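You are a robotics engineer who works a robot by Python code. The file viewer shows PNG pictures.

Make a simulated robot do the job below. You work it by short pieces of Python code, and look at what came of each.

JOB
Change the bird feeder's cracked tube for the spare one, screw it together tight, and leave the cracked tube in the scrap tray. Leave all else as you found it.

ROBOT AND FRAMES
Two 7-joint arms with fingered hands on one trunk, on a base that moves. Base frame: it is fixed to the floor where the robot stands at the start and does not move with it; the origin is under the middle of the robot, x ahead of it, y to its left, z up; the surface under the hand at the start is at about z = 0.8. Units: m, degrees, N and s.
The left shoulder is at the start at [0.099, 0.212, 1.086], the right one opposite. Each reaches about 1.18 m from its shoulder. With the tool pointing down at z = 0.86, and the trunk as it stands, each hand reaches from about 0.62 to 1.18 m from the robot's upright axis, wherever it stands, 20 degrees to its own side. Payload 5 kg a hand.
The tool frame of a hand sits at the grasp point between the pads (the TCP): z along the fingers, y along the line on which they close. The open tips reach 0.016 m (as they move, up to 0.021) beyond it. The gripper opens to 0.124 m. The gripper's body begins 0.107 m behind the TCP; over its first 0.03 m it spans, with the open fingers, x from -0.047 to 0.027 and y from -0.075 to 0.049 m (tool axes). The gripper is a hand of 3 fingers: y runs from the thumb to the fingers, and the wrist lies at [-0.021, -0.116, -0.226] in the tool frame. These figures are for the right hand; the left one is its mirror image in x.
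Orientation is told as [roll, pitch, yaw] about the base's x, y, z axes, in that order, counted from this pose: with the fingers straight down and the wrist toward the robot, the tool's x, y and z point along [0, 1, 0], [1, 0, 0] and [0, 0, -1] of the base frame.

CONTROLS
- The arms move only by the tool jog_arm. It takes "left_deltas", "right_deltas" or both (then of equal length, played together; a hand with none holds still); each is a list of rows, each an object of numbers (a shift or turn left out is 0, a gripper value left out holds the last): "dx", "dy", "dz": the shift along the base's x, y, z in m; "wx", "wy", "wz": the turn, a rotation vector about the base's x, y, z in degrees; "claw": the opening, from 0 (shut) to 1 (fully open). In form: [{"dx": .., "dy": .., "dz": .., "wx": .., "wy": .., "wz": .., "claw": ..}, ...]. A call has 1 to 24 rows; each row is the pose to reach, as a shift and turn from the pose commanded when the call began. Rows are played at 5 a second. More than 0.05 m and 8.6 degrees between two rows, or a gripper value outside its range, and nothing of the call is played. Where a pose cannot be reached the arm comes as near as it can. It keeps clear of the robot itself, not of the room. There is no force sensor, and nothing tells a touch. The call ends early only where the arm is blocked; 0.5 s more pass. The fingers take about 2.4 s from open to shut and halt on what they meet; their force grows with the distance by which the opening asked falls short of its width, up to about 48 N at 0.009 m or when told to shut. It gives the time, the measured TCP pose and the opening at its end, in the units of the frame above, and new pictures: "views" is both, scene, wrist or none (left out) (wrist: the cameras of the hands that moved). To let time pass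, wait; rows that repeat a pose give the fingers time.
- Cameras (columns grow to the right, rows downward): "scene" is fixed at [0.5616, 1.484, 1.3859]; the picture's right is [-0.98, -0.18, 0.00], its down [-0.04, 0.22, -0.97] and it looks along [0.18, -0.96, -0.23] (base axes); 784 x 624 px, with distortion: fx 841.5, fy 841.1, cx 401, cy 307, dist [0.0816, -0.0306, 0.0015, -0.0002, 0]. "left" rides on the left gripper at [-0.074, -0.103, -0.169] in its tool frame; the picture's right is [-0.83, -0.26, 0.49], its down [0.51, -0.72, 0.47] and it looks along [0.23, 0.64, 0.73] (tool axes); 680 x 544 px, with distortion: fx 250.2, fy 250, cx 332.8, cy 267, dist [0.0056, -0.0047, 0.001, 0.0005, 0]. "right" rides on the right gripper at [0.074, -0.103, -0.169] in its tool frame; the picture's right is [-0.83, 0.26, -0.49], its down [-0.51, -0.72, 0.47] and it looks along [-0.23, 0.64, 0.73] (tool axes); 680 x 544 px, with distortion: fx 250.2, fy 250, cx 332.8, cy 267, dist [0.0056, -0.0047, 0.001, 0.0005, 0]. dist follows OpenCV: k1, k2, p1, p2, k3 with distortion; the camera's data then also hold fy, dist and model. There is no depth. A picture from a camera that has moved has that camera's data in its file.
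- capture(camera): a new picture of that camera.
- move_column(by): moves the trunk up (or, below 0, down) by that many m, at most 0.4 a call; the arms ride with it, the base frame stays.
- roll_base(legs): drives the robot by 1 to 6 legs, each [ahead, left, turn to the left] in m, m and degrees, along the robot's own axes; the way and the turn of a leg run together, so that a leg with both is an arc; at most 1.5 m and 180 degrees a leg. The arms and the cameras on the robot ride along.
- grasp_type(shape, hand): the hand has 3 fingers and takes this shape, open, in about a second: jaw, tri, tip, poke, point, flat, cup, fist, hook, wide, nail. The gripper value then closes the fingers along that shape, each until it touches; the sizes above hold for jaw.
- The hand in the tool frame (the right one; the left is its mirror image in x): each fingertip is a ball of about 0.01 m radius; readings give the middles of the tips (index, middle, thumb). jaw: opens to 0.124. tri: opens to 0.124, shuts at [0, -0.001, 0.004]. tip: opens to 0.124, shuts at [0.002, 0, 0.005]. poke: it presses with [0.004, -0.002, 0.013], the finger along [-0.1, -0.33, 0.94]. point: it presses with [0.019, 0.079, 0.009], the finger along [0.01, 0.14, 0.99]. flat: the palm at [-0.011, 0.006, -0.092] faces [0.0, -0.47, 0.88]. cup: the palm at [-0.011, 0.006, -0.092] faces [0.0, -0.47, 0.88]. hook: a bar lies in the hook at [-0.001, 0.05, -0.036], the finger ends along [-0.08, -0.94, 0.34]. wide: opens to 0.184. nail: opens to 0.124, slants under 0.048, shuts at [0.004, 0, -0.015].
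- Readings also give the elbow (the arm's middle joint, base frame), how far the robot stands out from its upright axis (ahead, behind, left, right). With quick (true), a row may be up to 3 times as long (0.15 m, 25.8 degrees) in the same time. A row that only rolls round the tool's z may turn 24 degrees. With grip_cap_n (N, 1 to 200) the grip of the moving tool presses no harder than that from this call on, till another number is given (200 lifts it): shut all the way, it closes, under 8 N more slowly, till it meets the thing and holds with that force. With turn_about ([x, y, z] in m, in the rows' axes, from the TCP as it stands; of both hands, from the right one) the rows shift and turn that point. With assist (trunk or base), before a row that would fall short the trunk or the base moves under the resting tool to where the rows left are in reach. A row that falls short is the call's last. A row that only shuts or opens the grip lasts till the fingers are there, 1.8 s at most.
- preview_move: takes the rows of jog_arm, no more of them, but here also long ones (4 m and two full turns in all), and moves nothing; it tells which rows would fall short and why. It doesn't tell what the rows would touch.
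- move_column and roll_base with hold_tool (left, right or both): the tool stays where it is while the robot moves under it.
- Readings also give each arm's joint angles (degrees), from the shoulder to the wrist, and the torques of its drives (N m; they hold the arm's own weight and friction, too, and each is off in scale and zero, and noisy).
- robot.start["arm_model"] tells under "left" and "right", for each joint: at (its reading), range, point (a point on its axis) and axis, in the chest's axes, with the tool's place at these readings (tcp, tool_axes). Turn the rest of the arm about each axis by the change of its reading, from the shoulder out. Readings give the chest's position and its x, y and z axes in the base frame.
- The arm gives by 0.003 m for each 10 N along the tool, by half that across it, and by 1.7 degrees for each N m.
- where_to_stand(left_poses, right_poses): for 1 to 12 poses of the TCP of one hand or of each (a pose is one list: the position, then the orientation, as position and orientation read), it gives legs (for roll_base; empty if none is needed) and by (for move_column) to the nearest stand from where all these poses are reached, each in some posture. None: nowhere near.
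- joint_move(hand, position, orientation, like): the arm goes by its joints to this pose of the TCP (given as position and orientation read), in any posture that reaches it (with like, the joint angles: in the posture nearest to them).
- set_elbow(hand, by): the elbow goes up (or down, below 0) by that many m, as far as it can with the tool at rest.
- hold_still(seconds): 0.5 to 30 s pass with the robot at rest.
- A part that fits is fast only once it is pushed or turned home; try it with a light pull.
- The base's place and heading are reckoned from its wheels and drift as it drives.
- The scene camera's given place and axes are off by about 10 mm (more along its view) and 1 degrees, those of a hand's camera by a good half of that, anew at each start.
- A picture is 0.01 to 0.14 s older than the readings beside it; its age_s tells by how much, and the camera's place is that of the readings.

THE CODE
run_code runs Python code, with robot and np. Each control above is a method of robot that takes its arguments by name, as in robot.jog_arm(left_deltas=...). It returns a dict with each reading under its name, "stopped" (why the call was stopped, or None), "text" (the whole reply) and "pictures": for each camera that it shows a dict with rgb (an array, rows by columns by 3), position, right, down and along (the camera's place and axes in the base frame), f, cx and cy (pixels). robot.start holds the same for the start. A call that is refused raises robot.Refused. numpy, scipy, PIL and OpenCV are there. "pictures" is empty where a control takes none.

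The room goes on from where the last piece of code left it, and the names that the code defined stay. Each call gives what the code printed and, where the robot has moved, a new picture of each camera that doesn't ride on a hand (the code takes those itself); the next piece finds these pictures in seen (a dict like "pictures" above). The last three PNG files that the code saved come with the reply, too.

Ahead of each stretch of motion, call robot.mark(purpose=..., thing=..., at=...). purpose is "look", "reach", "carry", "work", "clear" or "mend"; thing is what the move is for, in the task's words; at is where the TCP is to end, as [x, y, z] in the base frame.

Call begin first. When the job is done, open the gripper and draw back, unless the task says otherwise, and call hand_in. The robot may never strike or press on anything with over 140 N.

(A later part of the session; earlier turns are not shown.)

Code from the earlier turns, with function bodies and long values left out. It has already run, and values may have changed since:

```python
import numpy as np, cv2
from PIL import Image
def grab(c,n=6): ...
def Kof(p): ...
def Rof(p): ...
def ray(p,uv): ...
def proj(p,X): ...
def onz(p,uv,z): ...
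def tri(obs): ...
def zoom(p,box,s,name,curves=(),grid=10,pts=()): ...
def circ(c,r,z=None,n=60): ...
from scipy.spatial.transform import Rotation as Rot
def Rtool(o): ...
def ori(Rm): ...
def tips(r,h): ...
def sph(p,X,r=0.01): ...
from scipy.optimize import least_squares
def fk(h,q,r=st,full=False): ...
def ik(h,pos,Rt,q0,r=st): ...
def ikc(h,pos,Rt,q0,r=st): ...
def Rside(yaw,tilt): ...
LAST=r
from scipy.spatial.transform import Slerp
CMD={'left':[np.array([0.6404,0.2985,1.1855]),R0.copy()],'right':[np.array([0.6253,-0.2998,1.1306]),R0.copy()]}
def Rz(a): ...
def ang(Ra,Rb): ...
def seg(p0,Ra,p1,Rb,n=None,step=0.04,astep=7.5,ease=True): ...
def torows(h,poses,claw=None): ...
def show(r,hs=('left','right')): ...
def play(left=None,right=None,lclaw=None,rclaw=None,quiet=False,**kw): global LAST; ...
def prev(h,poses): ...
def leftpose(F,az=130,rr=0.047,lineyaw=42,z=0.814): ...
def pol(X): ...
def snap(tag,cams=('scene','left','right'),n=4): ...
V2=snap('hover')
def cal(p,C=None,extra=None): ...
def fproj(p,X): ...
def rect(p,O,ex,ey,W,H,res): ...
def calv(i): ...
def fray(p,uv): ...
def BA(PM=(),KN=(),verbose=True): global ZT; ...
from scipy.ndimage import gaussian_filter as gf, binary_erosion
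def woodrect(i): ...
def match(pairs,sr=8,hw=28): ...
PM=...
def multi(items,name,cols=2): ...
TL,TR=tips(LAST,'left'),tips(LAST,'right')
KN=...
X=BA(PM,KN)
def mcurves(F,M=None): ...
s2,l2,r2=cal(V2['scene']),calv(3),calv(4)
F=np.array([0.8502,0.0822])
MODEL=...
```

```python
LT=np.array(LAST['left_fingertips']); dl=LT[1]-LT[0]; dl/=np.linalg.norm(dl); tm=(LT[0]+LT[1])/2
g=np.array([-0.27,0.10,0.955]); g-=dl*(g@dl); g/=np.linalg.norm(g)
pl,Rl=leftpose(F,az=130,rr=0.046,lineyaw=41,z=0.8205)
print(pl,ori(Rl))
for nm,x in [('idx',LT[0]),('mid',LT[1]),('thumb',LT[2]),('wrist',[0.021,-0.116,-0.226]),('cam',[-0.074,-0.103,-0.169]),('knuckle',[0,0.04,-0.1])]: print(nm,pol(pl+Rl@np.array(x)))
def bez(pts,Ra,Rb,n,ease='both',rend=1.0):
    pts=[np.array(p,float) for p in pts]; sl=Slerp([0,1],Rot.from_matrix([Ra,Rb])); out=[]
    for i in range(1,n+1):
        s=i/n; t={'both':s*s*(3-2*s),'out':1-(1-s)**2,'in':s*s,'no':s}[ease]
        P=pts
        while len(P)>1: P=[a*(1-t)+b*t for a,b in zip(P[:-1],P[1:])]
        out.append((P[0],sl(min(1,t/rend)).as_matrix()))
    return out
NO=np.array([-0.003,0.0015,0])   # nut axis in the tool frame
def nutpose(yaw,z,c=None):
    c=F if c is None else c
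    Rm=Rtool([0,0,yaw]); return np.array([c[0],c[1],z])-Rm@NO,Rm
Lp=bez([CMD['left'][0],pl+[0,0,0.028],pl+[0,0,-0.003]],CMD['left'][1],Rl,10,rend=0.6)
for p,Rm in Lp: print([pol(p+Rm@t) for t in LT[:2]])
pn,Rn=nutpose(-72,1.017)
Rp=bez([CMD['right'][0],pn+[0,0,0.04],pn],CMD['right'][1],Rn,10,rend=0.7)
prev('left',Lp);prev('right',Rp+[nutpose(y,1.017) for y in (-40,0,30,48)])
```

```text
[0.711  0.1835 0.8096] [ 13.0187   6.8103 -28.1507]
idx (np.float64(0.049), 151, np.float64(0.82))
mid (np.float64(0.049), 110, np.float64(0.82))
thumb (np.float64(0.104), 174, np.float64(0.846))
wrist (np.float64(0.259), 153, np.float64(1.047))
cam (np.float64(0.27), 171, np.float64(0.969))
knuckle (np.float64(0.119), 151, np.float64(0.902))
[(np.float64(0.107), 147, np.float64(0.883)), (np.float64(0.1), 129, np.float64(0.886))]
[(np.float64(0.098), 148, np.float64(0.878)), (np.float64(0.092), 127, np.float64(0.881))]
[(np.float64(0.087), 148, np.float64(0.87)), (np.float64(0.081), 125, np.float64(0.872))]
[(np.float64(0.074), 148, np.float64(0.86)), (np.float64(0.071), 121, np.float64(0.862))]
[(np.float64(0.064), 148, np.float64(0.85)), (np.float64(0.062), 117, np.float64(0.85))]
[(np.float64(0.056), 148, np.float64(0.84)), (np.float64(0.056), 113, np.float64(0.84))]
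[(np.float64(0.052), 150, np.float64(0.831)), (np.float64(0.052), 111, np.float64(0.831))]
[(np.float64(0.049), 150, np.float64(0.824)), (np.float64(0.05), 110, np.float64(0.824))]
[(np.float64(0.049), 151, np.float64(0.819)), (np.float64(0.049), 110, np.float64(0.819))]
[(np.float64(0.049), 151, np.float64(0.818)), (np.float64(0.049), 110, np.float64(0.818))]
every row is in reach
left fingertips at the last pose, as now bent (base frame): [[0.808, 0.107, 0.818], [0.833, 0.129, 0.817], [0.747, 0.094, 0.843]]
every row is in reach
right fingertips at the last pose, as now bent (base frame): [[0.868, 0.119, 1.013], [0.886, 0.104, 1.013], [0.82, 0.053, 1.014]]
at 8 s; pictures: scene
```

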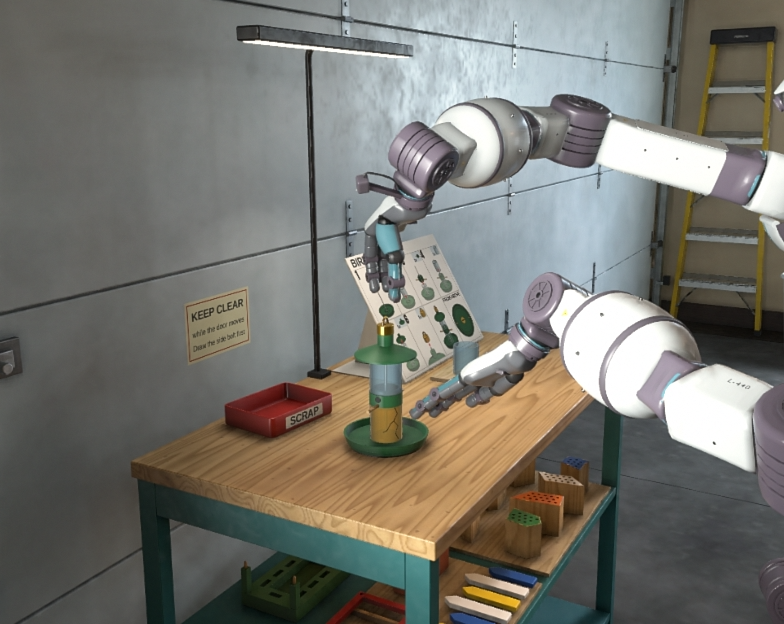

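```python
robot.mark(purpose='reach',thing='dish and cap nut of the bird feeder',at=[float(x) for x in pn])
r=play(left=Lp,right=Rp,rclaw=list(np.linspace(0.5,0.37,11)[1:]))
def look(tag,rbox=(230,250,400,420),lbox=(60,0,340,240),sbox=(335,290,455,465),curves=(),n=4,extra=True):
    V=snap(tag,n=n); s,l,r_=[cal(V[c]) for c in('scene','left','right')]
    cv=list(curves)
    a=zoom(s,sbox,min(900/(sbox[3]-sbox[1]),900/(sbox[2]-sbox[0])),None,curves=cv)
    b=zoom(r_,rbox,min(900/(rbox[3]-rbox[1]),900/(rbox[2]-rbox[0])),None,curves=cv,grid=20)
    W=Image.new('RGB',(a.width+b.width,max(a.height,b.height)));W.paste(a,(0,0));W.paste(b,(a.width,0));W.save('a.png')
    zoom(l,lbox,min(1000/(lbox[3]-lbox[1]),1200/(lbox[2]-lbox[0])),'l.png',curves=cv,grid=20)
    return s,l,r_
s,l,r_=look('atnut',lbox=(0,0,400,300))
print(tips(LAST,'left'),tips(LAST,'right'))
```

```text
t 10.3 stopped None
left [0.7124, 0.1848, 0.8061] [12.9, 6.4, -28.0] w 0.0 err mm [ 1.4  1.3 -0.5] errdeg [-0.3 -0.3  0.2]
   q [78.5, 48.3, -59.9, 113.4, 40.9, -75.4, 24.9] tq [32.77, 10.6, 14.68, 5.27, -0.5, 0.11, 0.05] elbow [0.3482, 0.5472, 0.9997]
   tips [[-0.0163, 0.1196, -0.0297], [0.0154, 0.133, -0.0252], [-0.0508, 0.0693, -0.058]]
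right [0.8531, 0.0844, 1.0169] [0.0, 0.0, -71.7] w 0.0459 err mm [ 0.5 -0.2 -0.1] errdeg [0.  0.  0.3]
   q [130.8, -0.2, -105.4, 62.8, -100.5, 106.6, -50.2] tq [49.42, 3.23, 13.94, -4.92, -1.05, 0.67, -0.03] elbow [0.5471, -0.1784, 1.2952]
   tips [[0.0077, 0.032, 0.0054], [-0.0154, 0.0338, 0.0044], [0.0004, -0.034, 0.0027]]
[[0.8093 0.1078 0.8179]
 [0.8363 0.1296 0.8191]
 [0.7483 0.0949 0.8433]] [[0.8705 0.0564 1.0115]
 [0.8491 0.0475 1.0125]
 [0.8428 0.1168 1.0142]]
at 10 s; pictures: scene, a.png, l.png
```

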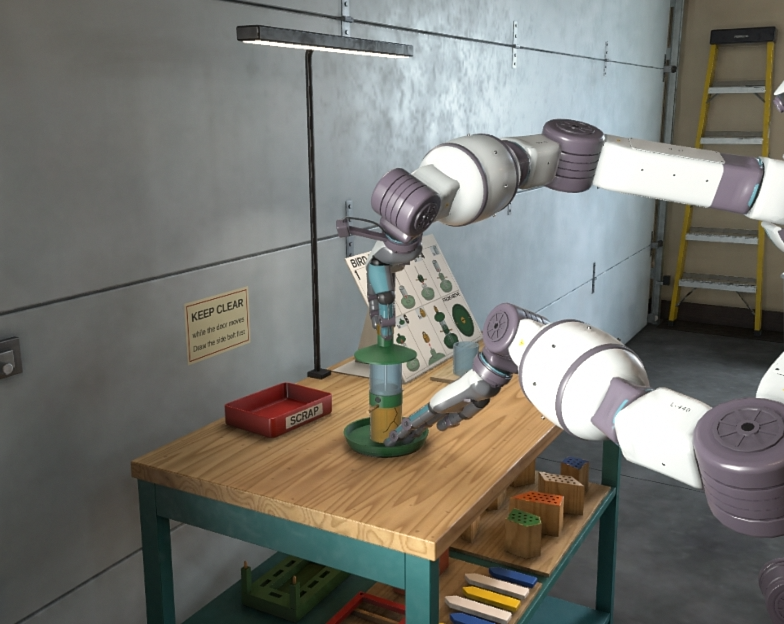

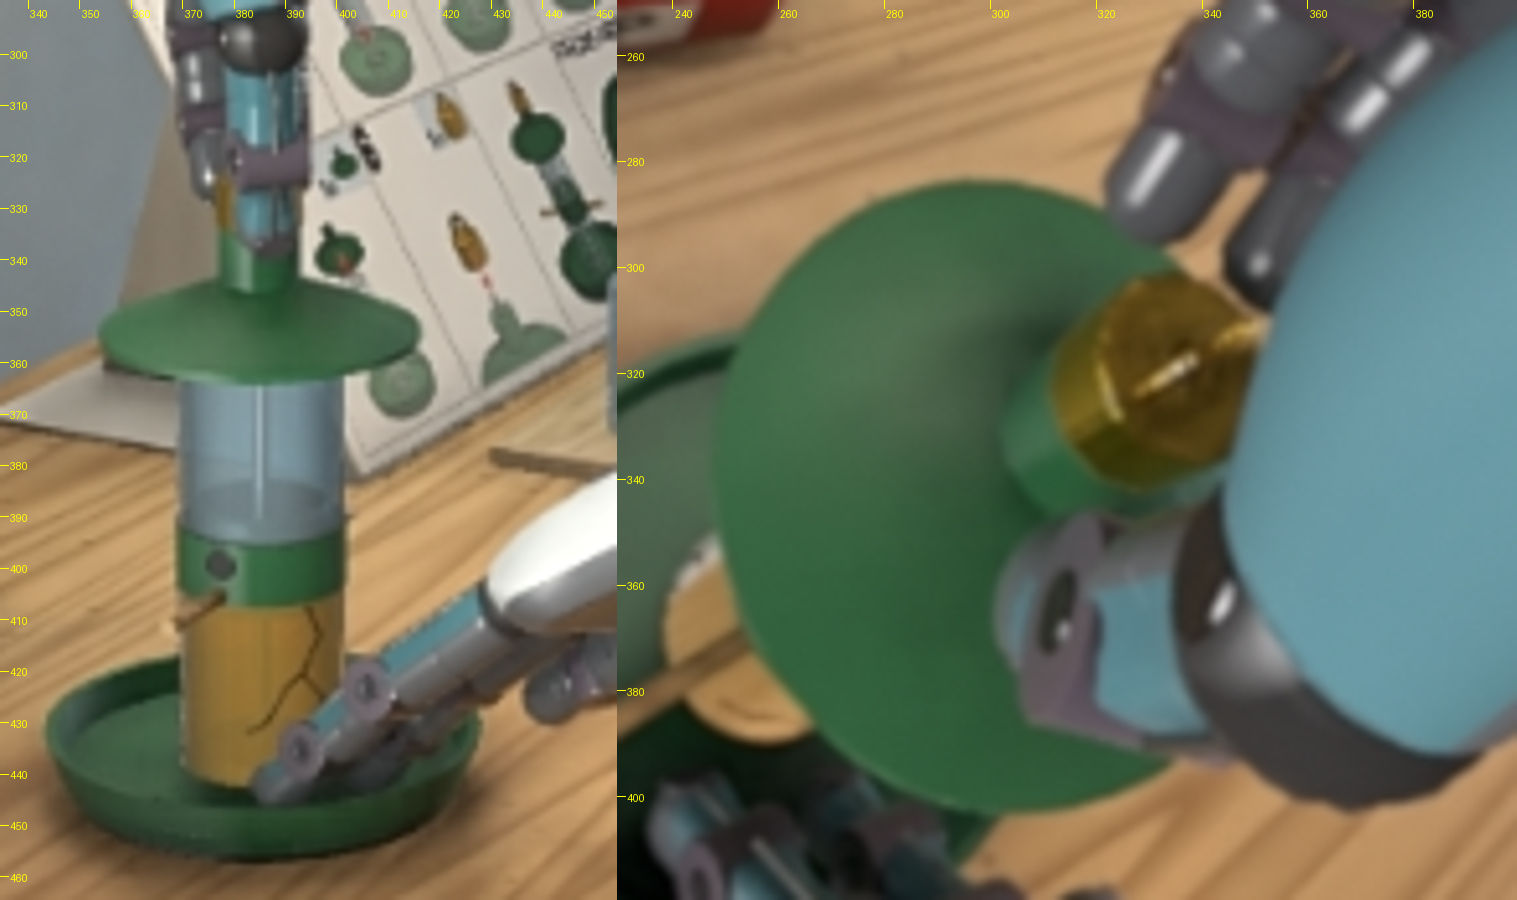

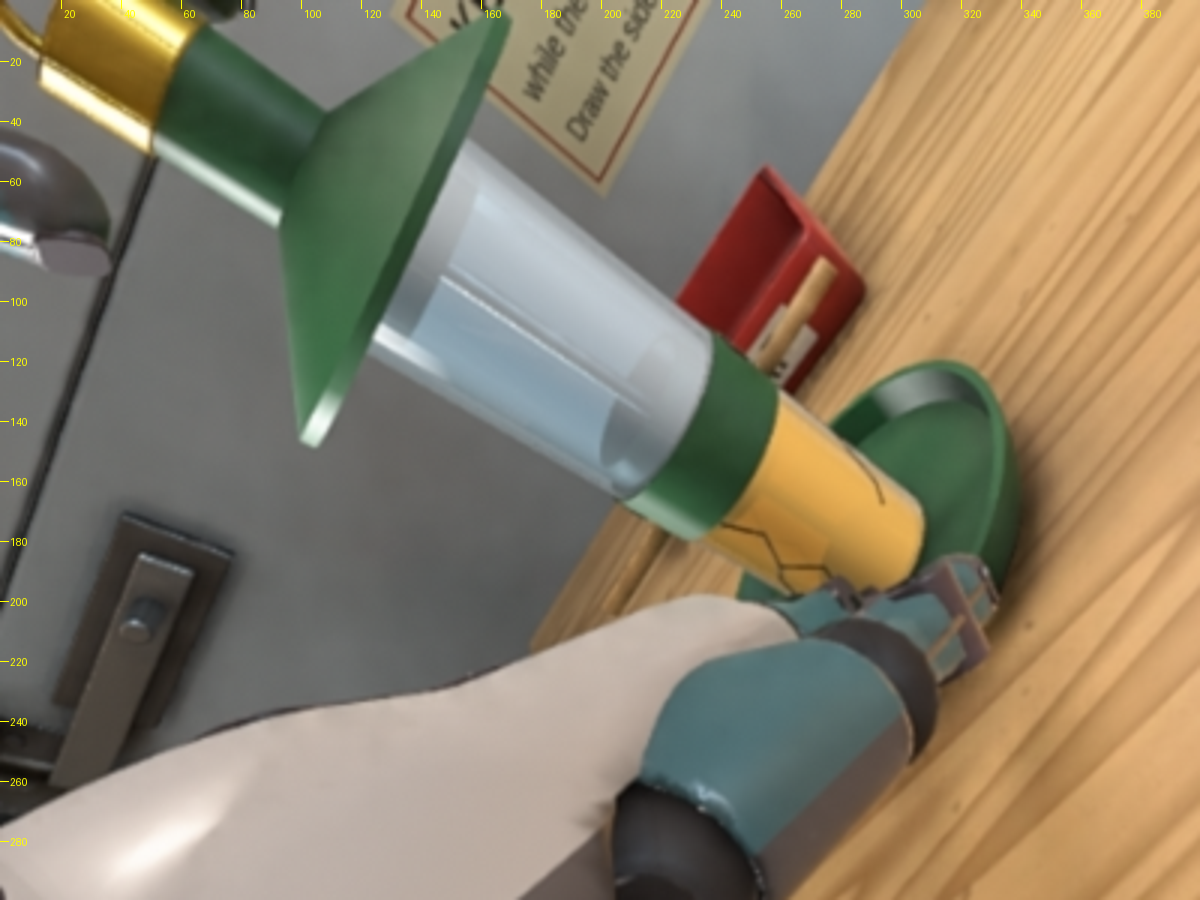

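```python
def jac(h,r,pt=None):
    q=np.array(r[h+'_joint angles']); p0,Ra=fk(h,q,r); J=np.zeros((6,7))
    loc=np.zeros(3) if pt is None else np.array(pt)
    for i in range(7):
        dq=q.copy();dq[i]+=0.01; p,Rm=fk(h,dq,r)
        J[:3,i]=((p+Rm@loc)-(p0+Ra@loc))/np.radians(0.01); J[3:,i]=Rot.from_matrix(Rm@Ra.T).as_rotvec()/np.radians(0.01)
    return J
def avgread(n=8):
    rs=[robot.capture(camera='scene') for i in range(n)]
    return rs
rs=avgread(3); print([k for k in rs[0].keys()]); print([x.get('left_joint torques') for x in rs])
B0=LAST
robot.mark(purpose='work',thing='cap nut of the bird feeder',at=[float(x) for x in pn])
pL=CMD['left'][0]
Lp=seg(pL,Rl,pL+[0,0,-0.007],Rl,n=3,ease=False)
Lp=Lp+[Lp[-1]]
r=play(left=Lp,right=[tuple(CMD['right'])]*4,rclaw=[0.31,0.26,0.21,0.0])
dt=np.array(r['left_joint torques'])-np.array(B0['left_joint torques'])
J=jac('left',r,tm); print('left F on hand',np.linalg.lstsq(J[:3].T,-dt,rcond=None)[0],dt)
s,l,r_=look('gripnut',lbox=(0,0,400,300))
print(tips(LAST,'left'),tips(LAST,'right'))
```

```text
['stopped', 'text', 'taken', 'pictures']
[None, None, None]
t 12.2 stopped None
left [0.7137, 0.1818, 0.8028] [13.0, 5.2, -28.2] w 0.1192 err mm [ 2.7 -1.7  3.2] errdeg [-0.8 -1.4 -0. ]
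   q [77.8, 48.5, -59.8, 113.6, 39.5, -74.0, 25.2] tq [27.7, 12.93, 11.37, 3.16, 0.14, -0.59, 0.03] elbow [0.3437, 0.5497, 0.9962]
   tips [[-0.0166, 0.1191, -0.0313], [0.0154, 0.133, -0.0252], [-0.0508, 0.0693, -0.058]]
right [0.8547, 0.0848, 1.0219] [0.2, -0.3, -71.8] w 0.0238 err mm [2.1 0.2 4.9] errdeg [-0.2 -0.3  0.2]
   q [131.0, -0.3, -105.4, 62.5, -100.7, 106.7, -50.4] tq [34.0, -1.89, 9.92, 1.89, 3.15, 1.34, -0.79] elbow [0.5469, -0.1751, 1.2947]
   tips [[0.0039, 0.011, 0.0012], [-0.0177, 0.0228, 0.0036], [0.0068, -0.0073, -0.0012]]
left F on hand [ 1.4472 -2.2185  5.5124] [-5.07  2.33 -3.31 -2.11  0.64 -0.7  -0.02]
[[0.8094 0.1041 0.8187]
 [0.8371 0.1262 0.8186]
 [0.7486 0.0921 0.8414]] [[0.8618 0.0756 1.0208]
 [0.845  0.0576 1.0184]
 [0.8589 0.0939 1.0231]]
at 13 s; pictures: scene, a.png, l.png
```

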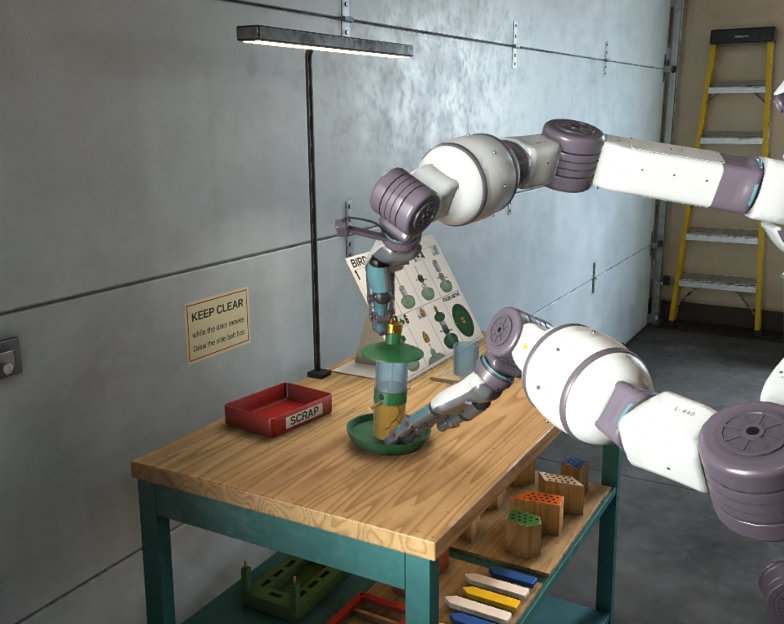

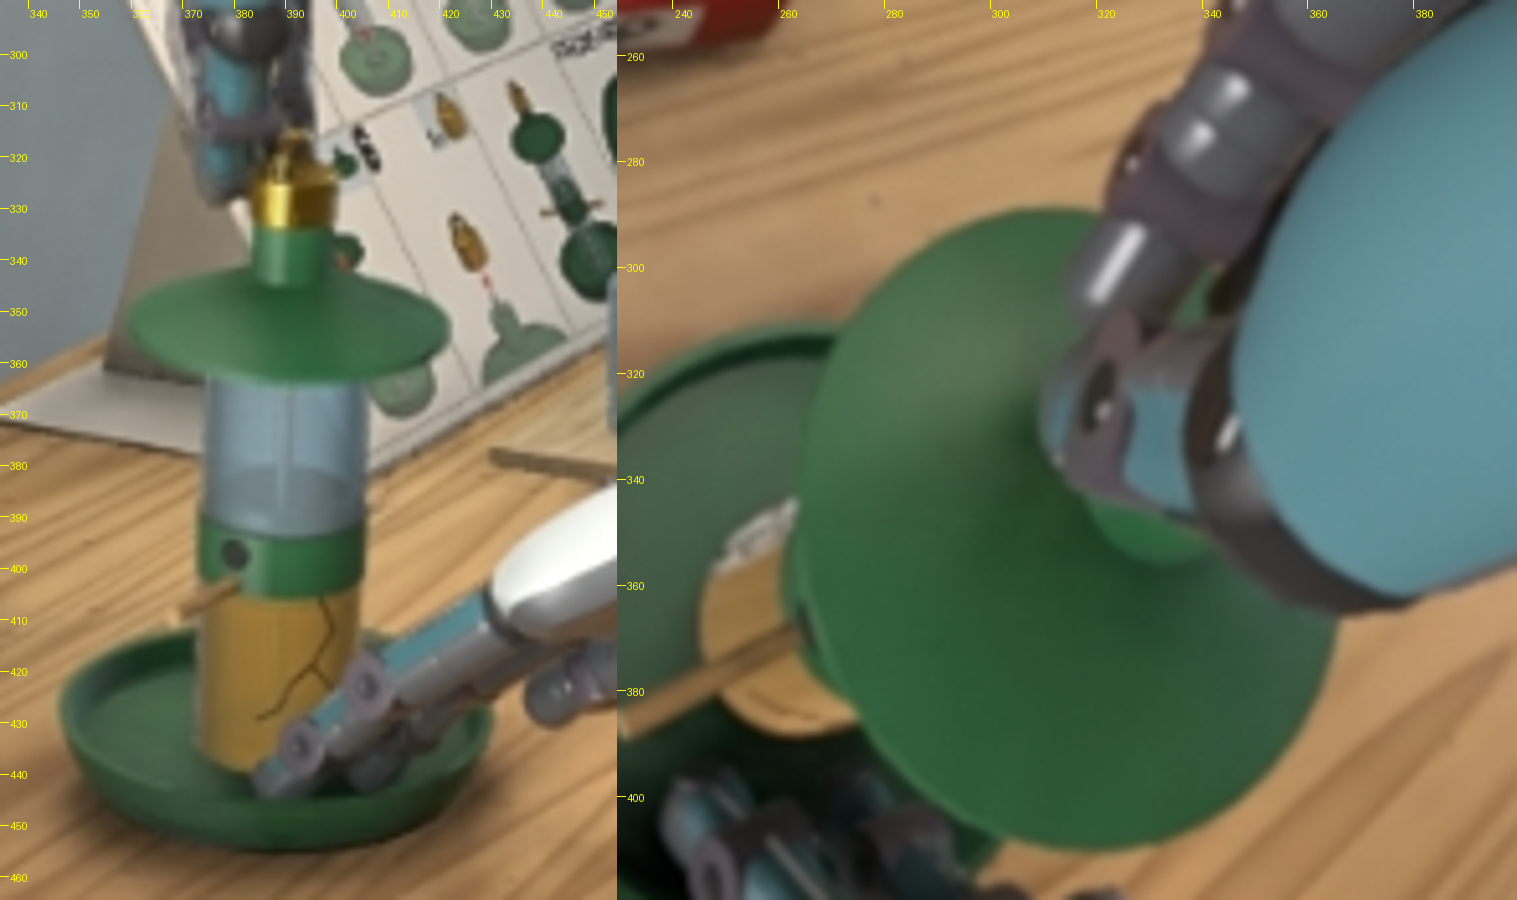

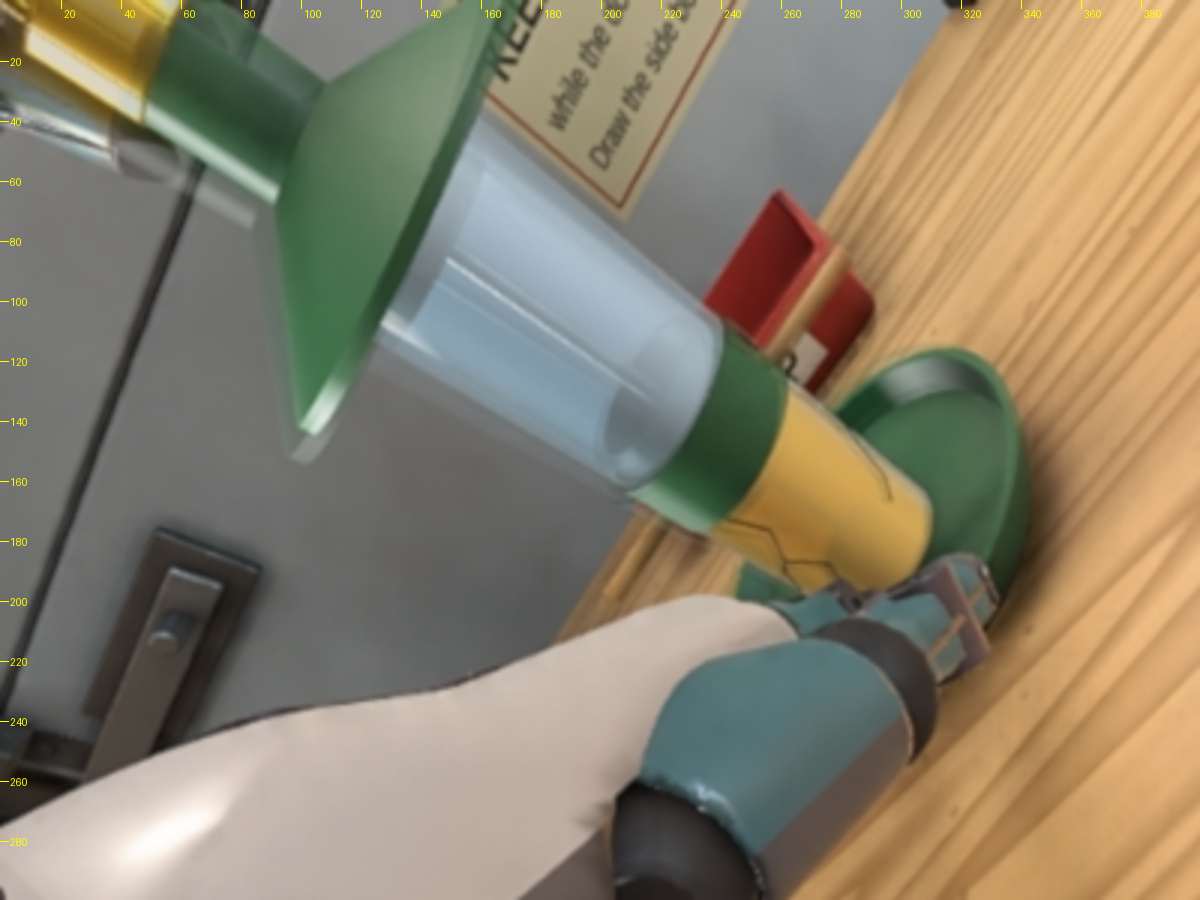

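```python
r=robot.hold_still(seconds=0.5); LAST=r; show(r)
s,l,r_=look('slip',lbox=(0,0,400,300),sbox=(350,280,420,370),curves=mcurves(F))
print(tips(LAST,'left'),tips(LAST,'right'))
```

```text
t 13.7 stopped None
left [0.7131, 0.1819, 0.8041] [13.0, 4.8, -28.4] w 0.0 err mm [ 2.1 -1.6  4.5] errdeg [-1.  -1.8 -0.2]
   q [77.7, 48.7, -59.8, 113.8, 39.3, -73.6, 25.2] tq [27.71, 13.62, 10.48, 2.01, 0.2, -1.03, -0.17] elbow [0.3444, 0.5512, 0.9956]
   tips [[-0.0164, 0.1183, -0.0297], [0.0152, 0.1326, -0.0243], [-0.0508, 0.0693, -0.058]]
right [0.8528, 0.0839, 1.0174] [0.1, 0.0, -71.9] w 0.0036 err mm [ 0.2 -0.7  0.4] errdeg [ 0.  -0.1  0.1]
   q [130.8, -0.2, -105.4, 62.6, -100.6, 106.5, -50.3] tq [48.12, 1.47, 14.08, -2.83, -0.03, 1.34, -0.33] elbow [0.5484, -0.17, 1.2946]
   tips [[0.0092, 0.0099, 0.0047], [-0.0156, 0.0213, 0.0037], [0.0041, -0.0036, 0.0014]]
[[0.8079 0.1049 0.8194]
 [0.8358 0.1262 0.82  ]
 [0.7474 0.0922 0.8432]] [[0.8646 0.0774 1.0127]
 [0.8446 0.0588 1.0137]
 [0.8556 0.0886 1.016 ]]
at 14 s; pictures: scene, a.png, l.png
```

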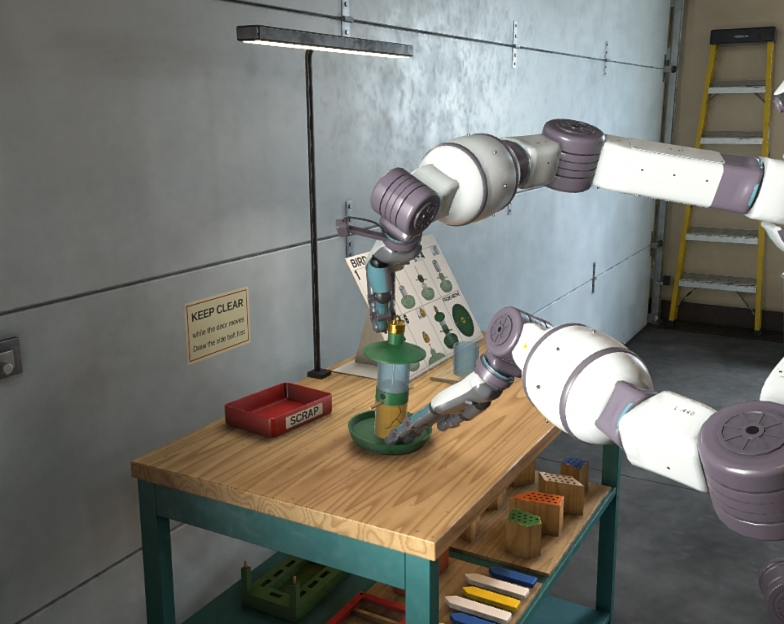

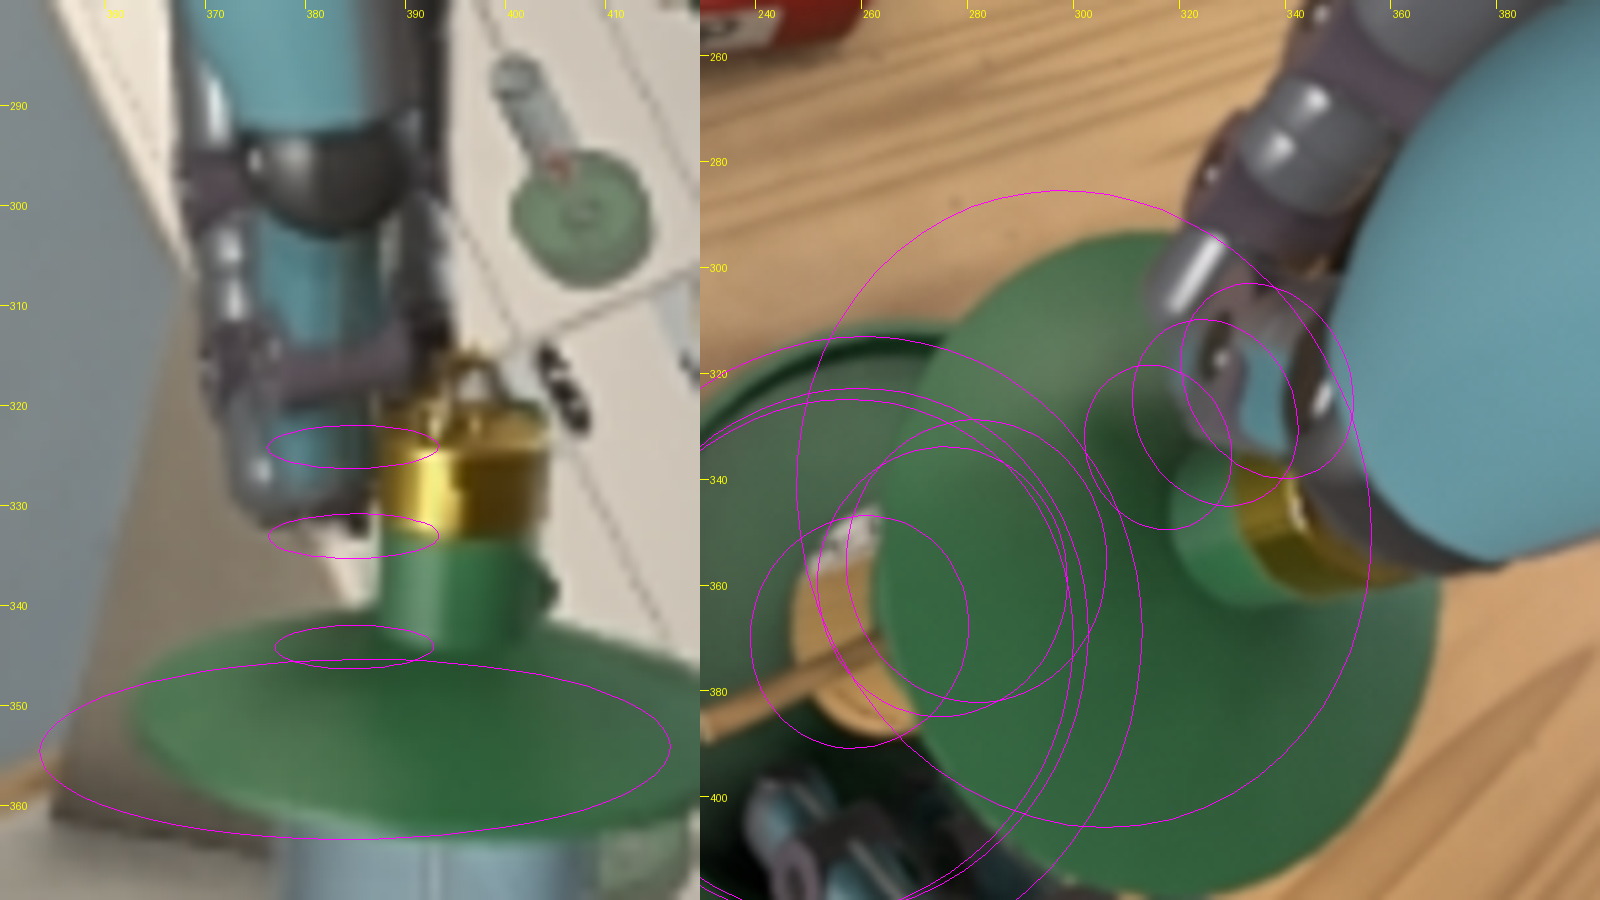

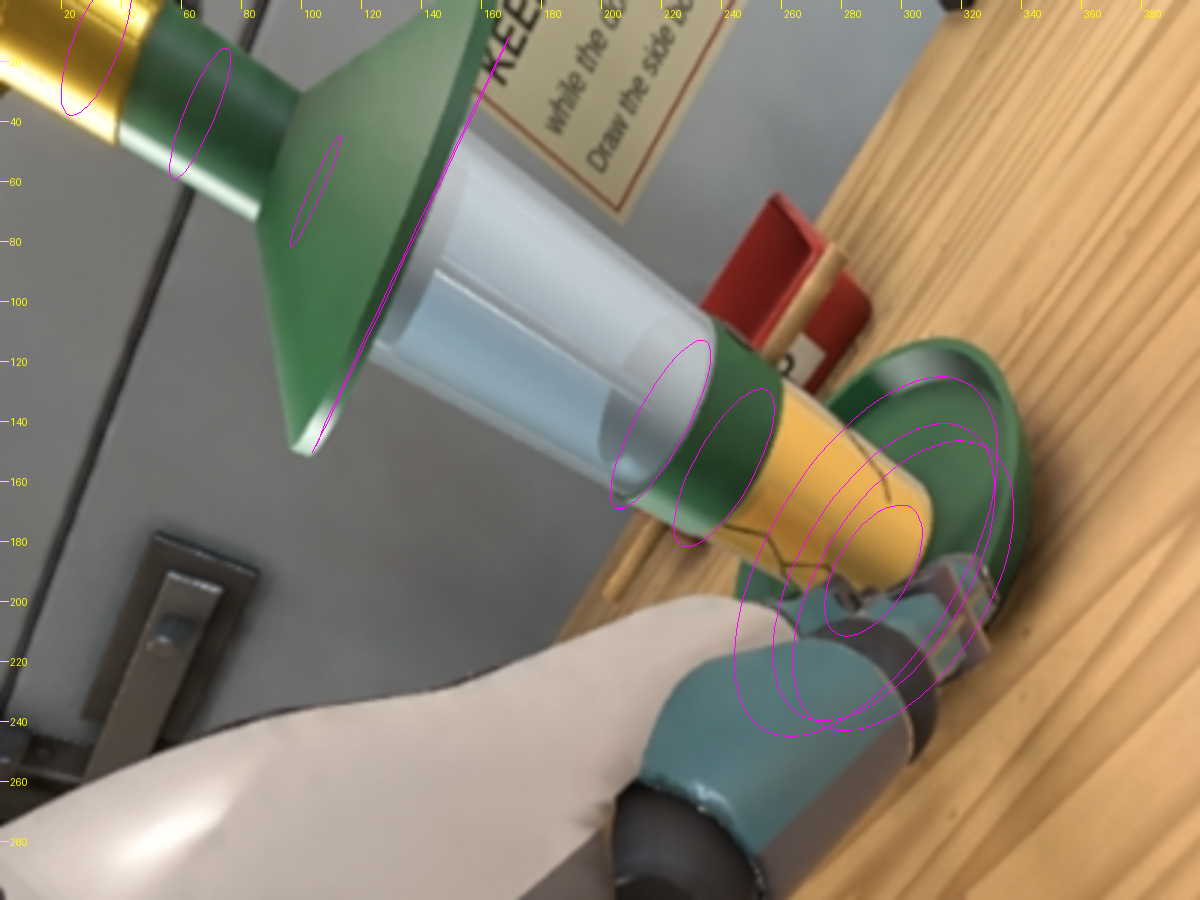

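```python
from scipy.ndimage import map_coordinates
def pose_pts(x,local):
    Rm=Rot.from_rotvec([x[3],x[4],0]).as_matrix(); return local@Rm.T+x[:3]
def edgefit(items,x0,free=(0,1,2,3,4),srs=(6,3,2,1.5),thr=6,prior=None,verbose=True):
    # items: (view, r, dz, (a0,a1)) circles in the part's frame; or (view,r,(dz0,dz1),side) silhouette lines
    x=np.array(x0,float); free=list(free)
    ims={}
    def local(it,x):
        p,r,dz,a=it
        if isinstance(dz,tuple):
            Rm=Rot.from_rotvec([x[3],x[4],0]).as_matrix(); c=Rm.T@(p['position']-x[:3]); az=np.arctan2(c[1],c[0])+a*np.arccos(r/np.hypot(c[0],c[1]))
            z=np.linspace(dz[0],dz[1],14); P=np.c_[np.full(14,r*np.cos(az)),np.full(14,r*np.sin(az)),z]; return P,P+[0,0,1e-4]
        t=np.radians(np.arange(a[0],a[1],4.)); g=lambda t:np.c_[r*np.cos(t),r*np.sin(t),np.full(len(t),dz)]
        return g(t),g(t+1e-3)
    for sr in srs:
        obs=[]
        for it in items:
            p=it[0]
            if id(p) not in ims: ims[id(p)]=gf(p['rgb'].astype(np.float32),(0.6,0.6,0))
            im=ims[id(p)]; P,P2=local(it,x); uv=fproj(p,pose_pts(x,P)); tg=fproj(p,pose_pts(x,P2))-uv; tg/=np.linalg.norm(tg,axis=1)[:,None]; n=np.c_[-tg[:,1],tg[:,0]]
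            ss=np.arange(-sr-0.5,sr+0.51,0.25); Q=uv[:,None]+ss[None,:,None]*n[:,None]
            val=np.stack([map_coordinates(im[...,c],[Q[...,1],Q[...,0]],order=3 if False else 1,mode='nearest') for c in range(3)],-1)
            gr=np.linalg.norm(val[:,4:]-val[:,:-4],axis=-1); s2=ss[2:-2]; k=gr.argmax(1)
            ok=(gr.max(1)>thr)&(k>0)&(k<len(s2)-1)&(uv[:,0]>3)&(uv[:,1]>3)&(uv[:,0]<im.shape[1]-3)&(uv[:,1]<im.shape[0]-3)
            w=np.clip(gr-0.8*gr.max(1)[:,None],0,None)*(np.abs(s2[None]-s2[k][:,None])<1.3); off=(w*s2).sum(1)/(w.sum(1)+1e-9)
            obs.append((p,P[ok],(uv+off[:,None]*n)[ok],n[ok]))
        def f(y,parts=False):
            xx=x.copy();xx[free]=y
            o=[((fproj(p,pose_pts(xx,P))-q)*n).sum(1) for p,P,q,n in obs]
            if parts: return o
            pr=(xx-np.array(x0))/np.array([.02,.02,.02,.2,.2] if prior is None else prior)*0.3
            return np.concatenate(o+[pr])
        s=least_squares(f,x[free],loss='cauchy',f_scale=max(0.4,sr/5),x_scale=np.array([1e-3,1e-3,1e-3,1e-2,1e-2])[free]); o=f(s.x,True); x[free]=s.x
    if verbose: print('fit',x[:3].round(4),'tilt',np.degrees(x[3:]).round(2),[(len(a),float(np.median(np.abs(a)).round(2)) if len(a) else None) for a in o])
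    return x
def pcurves(x,circs): return [pose_pts(x,circ([0,0],r,z)) for r,z in circs]
FC=[(r,z-0.8005) for r,z in MODEL.values()]
def feeder_items(s,l,r_):
    it=[]
    if s is not None: it+=[(s,0.0755,0.0228,(-60,40)),(s,0.064,0,(50,150)),(s,0.055,0.163,(30,170)),(s,0.029,0.0985,(30,170)),(s,0.029,0.0765,(30,170)),(s,0.029,(0.078,0.098),1),(s,0.029,(0.078,0.098),-1),(s,0.0138,(0.185,0.2),1),(s,0.0138,(0.185,0.2),-1)]
    if l is not None: it+=[(l,0.0755,0.0228,(250,335)),(l,0.029,0.0985,(100,240)),(l,0.029,0.0765,(100,240)),(l,0.029,(0.078,0.098),1),(l,0.029,(0.078,0.098),-1),(l,0.0138,(0.185,0.2),1),(l,0.0138,(0.185,0.2),-1)]
    if r_ is not None: it+=[(r_,0.055,0.1655,(0,360))]
    return it
x00=edgefit(feeder_items(calv(0),calv(3),calv(4)),[*F,0.8005,0,0])
print(tri([(s,(393.5,352.5)),(r_,(316,355.5))]))
xs=edgefit(feeder_items(s,l,r_),[0.843,0.08,0.804,np.radians(-3),np.radians(-3)],srs=(8,5,3,2,1.5))
print('nut top now',pose_pts(xs,np.array([[0,0,0.2185]])),'in tool',(pose_pts(xs,np.array([[0,0,0.2185]]))-LAST['right_position'])@Rtool(LAST['right_orientation']))
multi([(s,(335,290,455,465),5,dict(curves=pcurves(xs,FC))),(r_,(200,270,400,440),5,dict(curves=pcurves(xs,FC)))],'a.png')
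zoom(l,(0,0,400,300),3,'l.png',curves=pcurves(xs,FC))
```

```text
fit [0.8501 0.0821 0.8002] tilt [0.09 0.01] [(23, 0.15), (25, 0.38), (27, 0.19), (31, 0.58), (33, 0.16), (14, 0.1), (14, 0.3), (14, 0.03), (14, 0.17), (18, 0.52), (33, 0.27), (35, 0.22), (8, 0.42), (14, 0.28), (14, 0.12), (14, 0.54), (81, 0.21)]
(array([0.8347, 0.0903, 0.9706]), [array([-0.6,  0.2]), array([1.2, 0.4])])
fit [0.8457 0.0747 0.8054] tilt [-2.65 -4.07] [(24, 0.13), (23, 0.22), (31, 0.43), (29, 0.87), (32, 0.12), (14, 0.16), (14, 0.12), (5, 0.21), (14, 0.28), (8, 0.68), (33, 0.19), (34, 0.43), (12, 0.78), (14, 0.28), (12, 0.1), (14, 0.15), (58, 0.24)]
nut top now [[0.8302 0.0848 1.0231]] in tool [[-0.0212 -0.0079 -0.0057]]
at 14 s; pictures: a.png, l.png
```

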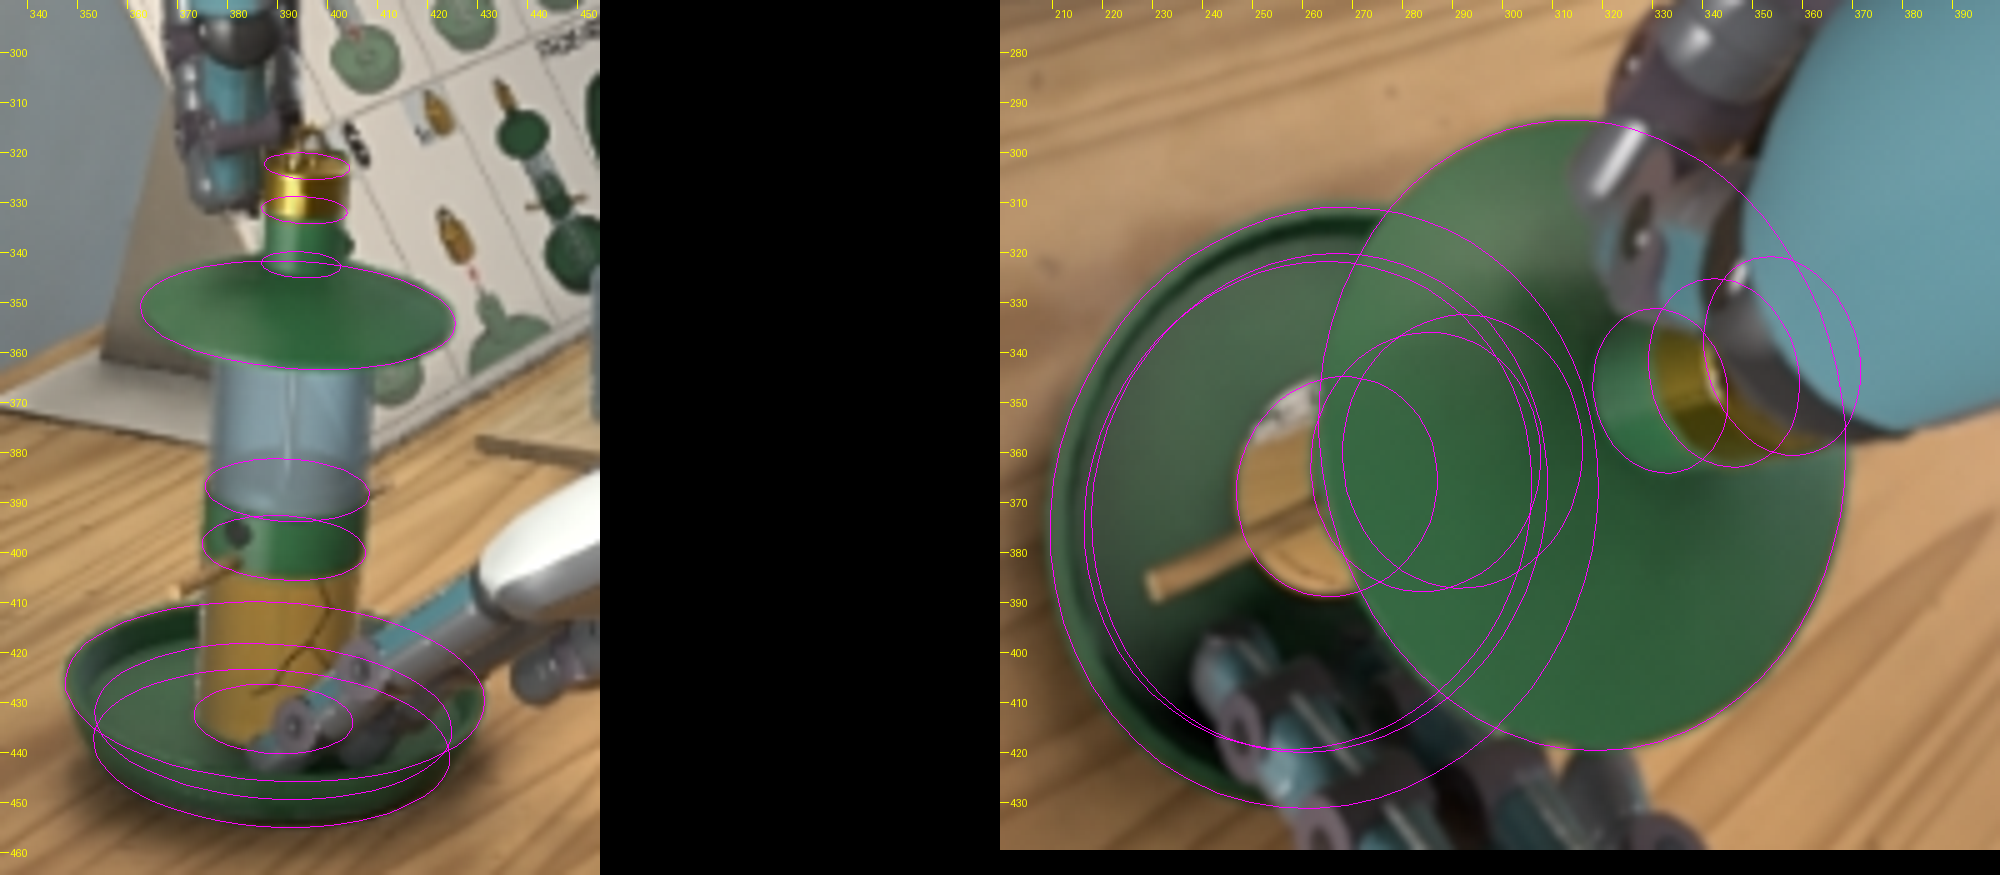

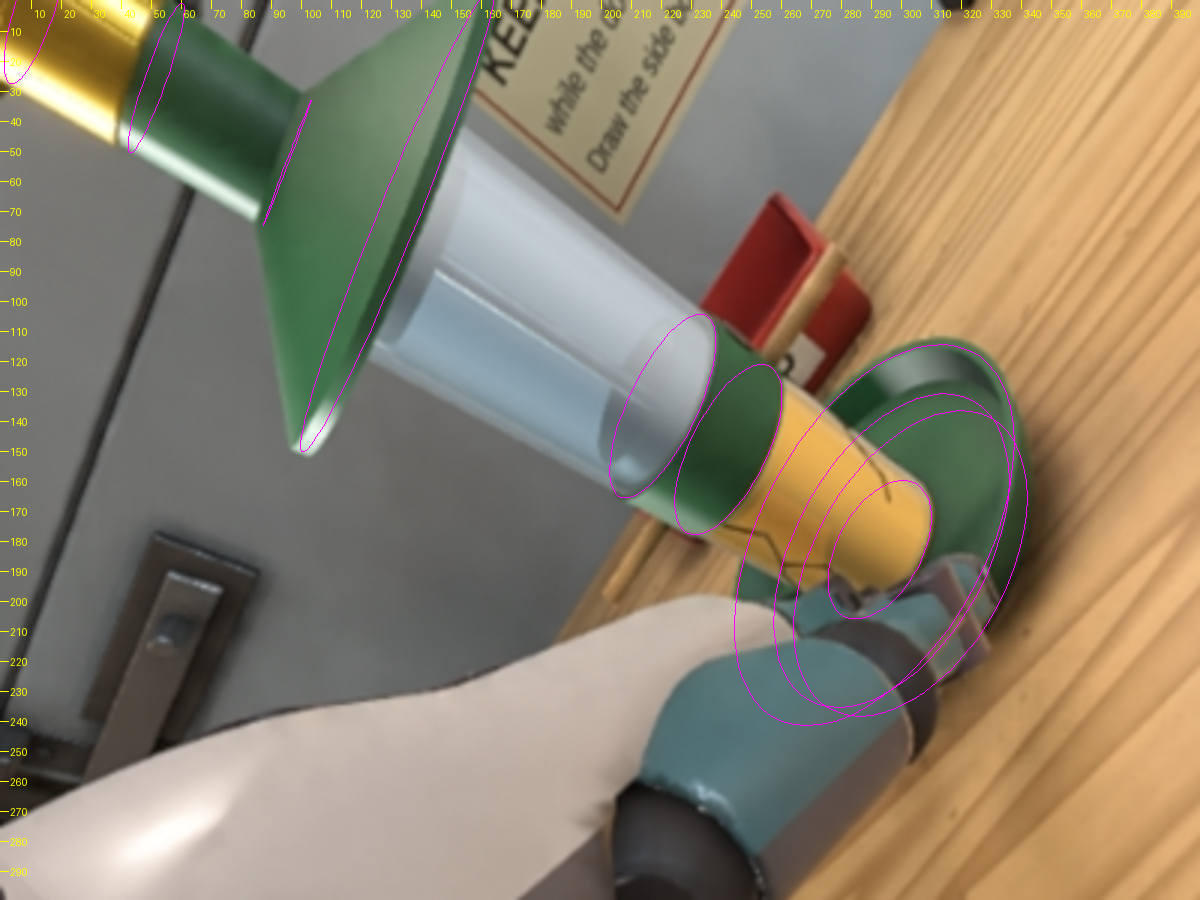

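```python
p0,Rr=CMD['right']
p1=p0+Rr@np.array([0.021,0.004,0])
robot.mark(purpose='mend',thing='bird feeder, let it stand upright again',at=[float(x) for x in p1])
Rp=seg(p0,Rr,p1,Rr,n=6); Rp+=[Rp[-1]]
r=play(right=Rp,rclaw=[0,0,0,0.05,0.15,0.28,0.42]); show(r,['left'])
s,l,r_=look('upright',lbox=(0,0,400,300))
xs=edgefit(feeder_items(s,l,r_),[0.846,0.0745,0.8005,0,0])
print(tips(LAST,'left'),tips(LAST,'right'))
```

```text
t 17.4 stopped None
right [0.8728, 0.089, 1.018] [-0.1, 0.1, -72.2] w 0.0496 err mm [-1.   1.8  1. ] errdeg [ 0.1  0.1 -0.2]
   q [129.0, -2.2, -103.0, 56.7, -104.0, 107.4, -54.0] tq [50.01, 2.48, 13.12, -4.31, -1.13, 0.6, 0.05] elbow [0.5489, -0.1608, 1.2756]
   tips [[0.0077, 0.0351, 0.0049], [-0.0144, 0.0365, 0.0042], [-0.0015, -0.0373, 0.0037]]
t 17.4 stopped None
left [0.7131, 0.182, 0.8035] [13.0, 5.1, -28.2] w 0.119 err mm [ 2.1 -1.5  3.9] errdeg [-0.8 -1.5 -0. ]
   q [78.0, 48.5, -59.7, 113.7, 39.7, -74.3, 25.1] tq [29.64, 12.79, 11.05, 4.54, 0.36, -0.67, 0.11] elbow [0.345, 0.5498, 0.9973]
   tips [[-0.0164, 0.119, -0.0296], [0.0146, 0.1298, -0.0233], [-0.0508, 0.0693, -0.058]]
fit [0.8484 0.0771 0.7993] tilt [-0.1   0.12] [(24, 0.34), (25, 0.22), (26, 0.69), (23, 0.9), (33, 0.44), (14, 0.3), (14, 0.11), (14, 0.15), (14, 0.25), (19, 0.11), (34, 0.23), (32, 0.48), (9, 0.21), (11, 1.09), (13, 0.66), (14, 0.29), (57, 0.45)]
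[[0.8088 0.105  0.818 ]
 [0.8333 0.1277 0.8178]
 [0.7479 0.0924 0.8422]] [[0.8909 0.0579 1.013 ]
 [0.8702 0.0499 1.0138]
 [0.86   0.1241 1.0144]]
at 17 s; pictures: scene, a.png, l.png
```

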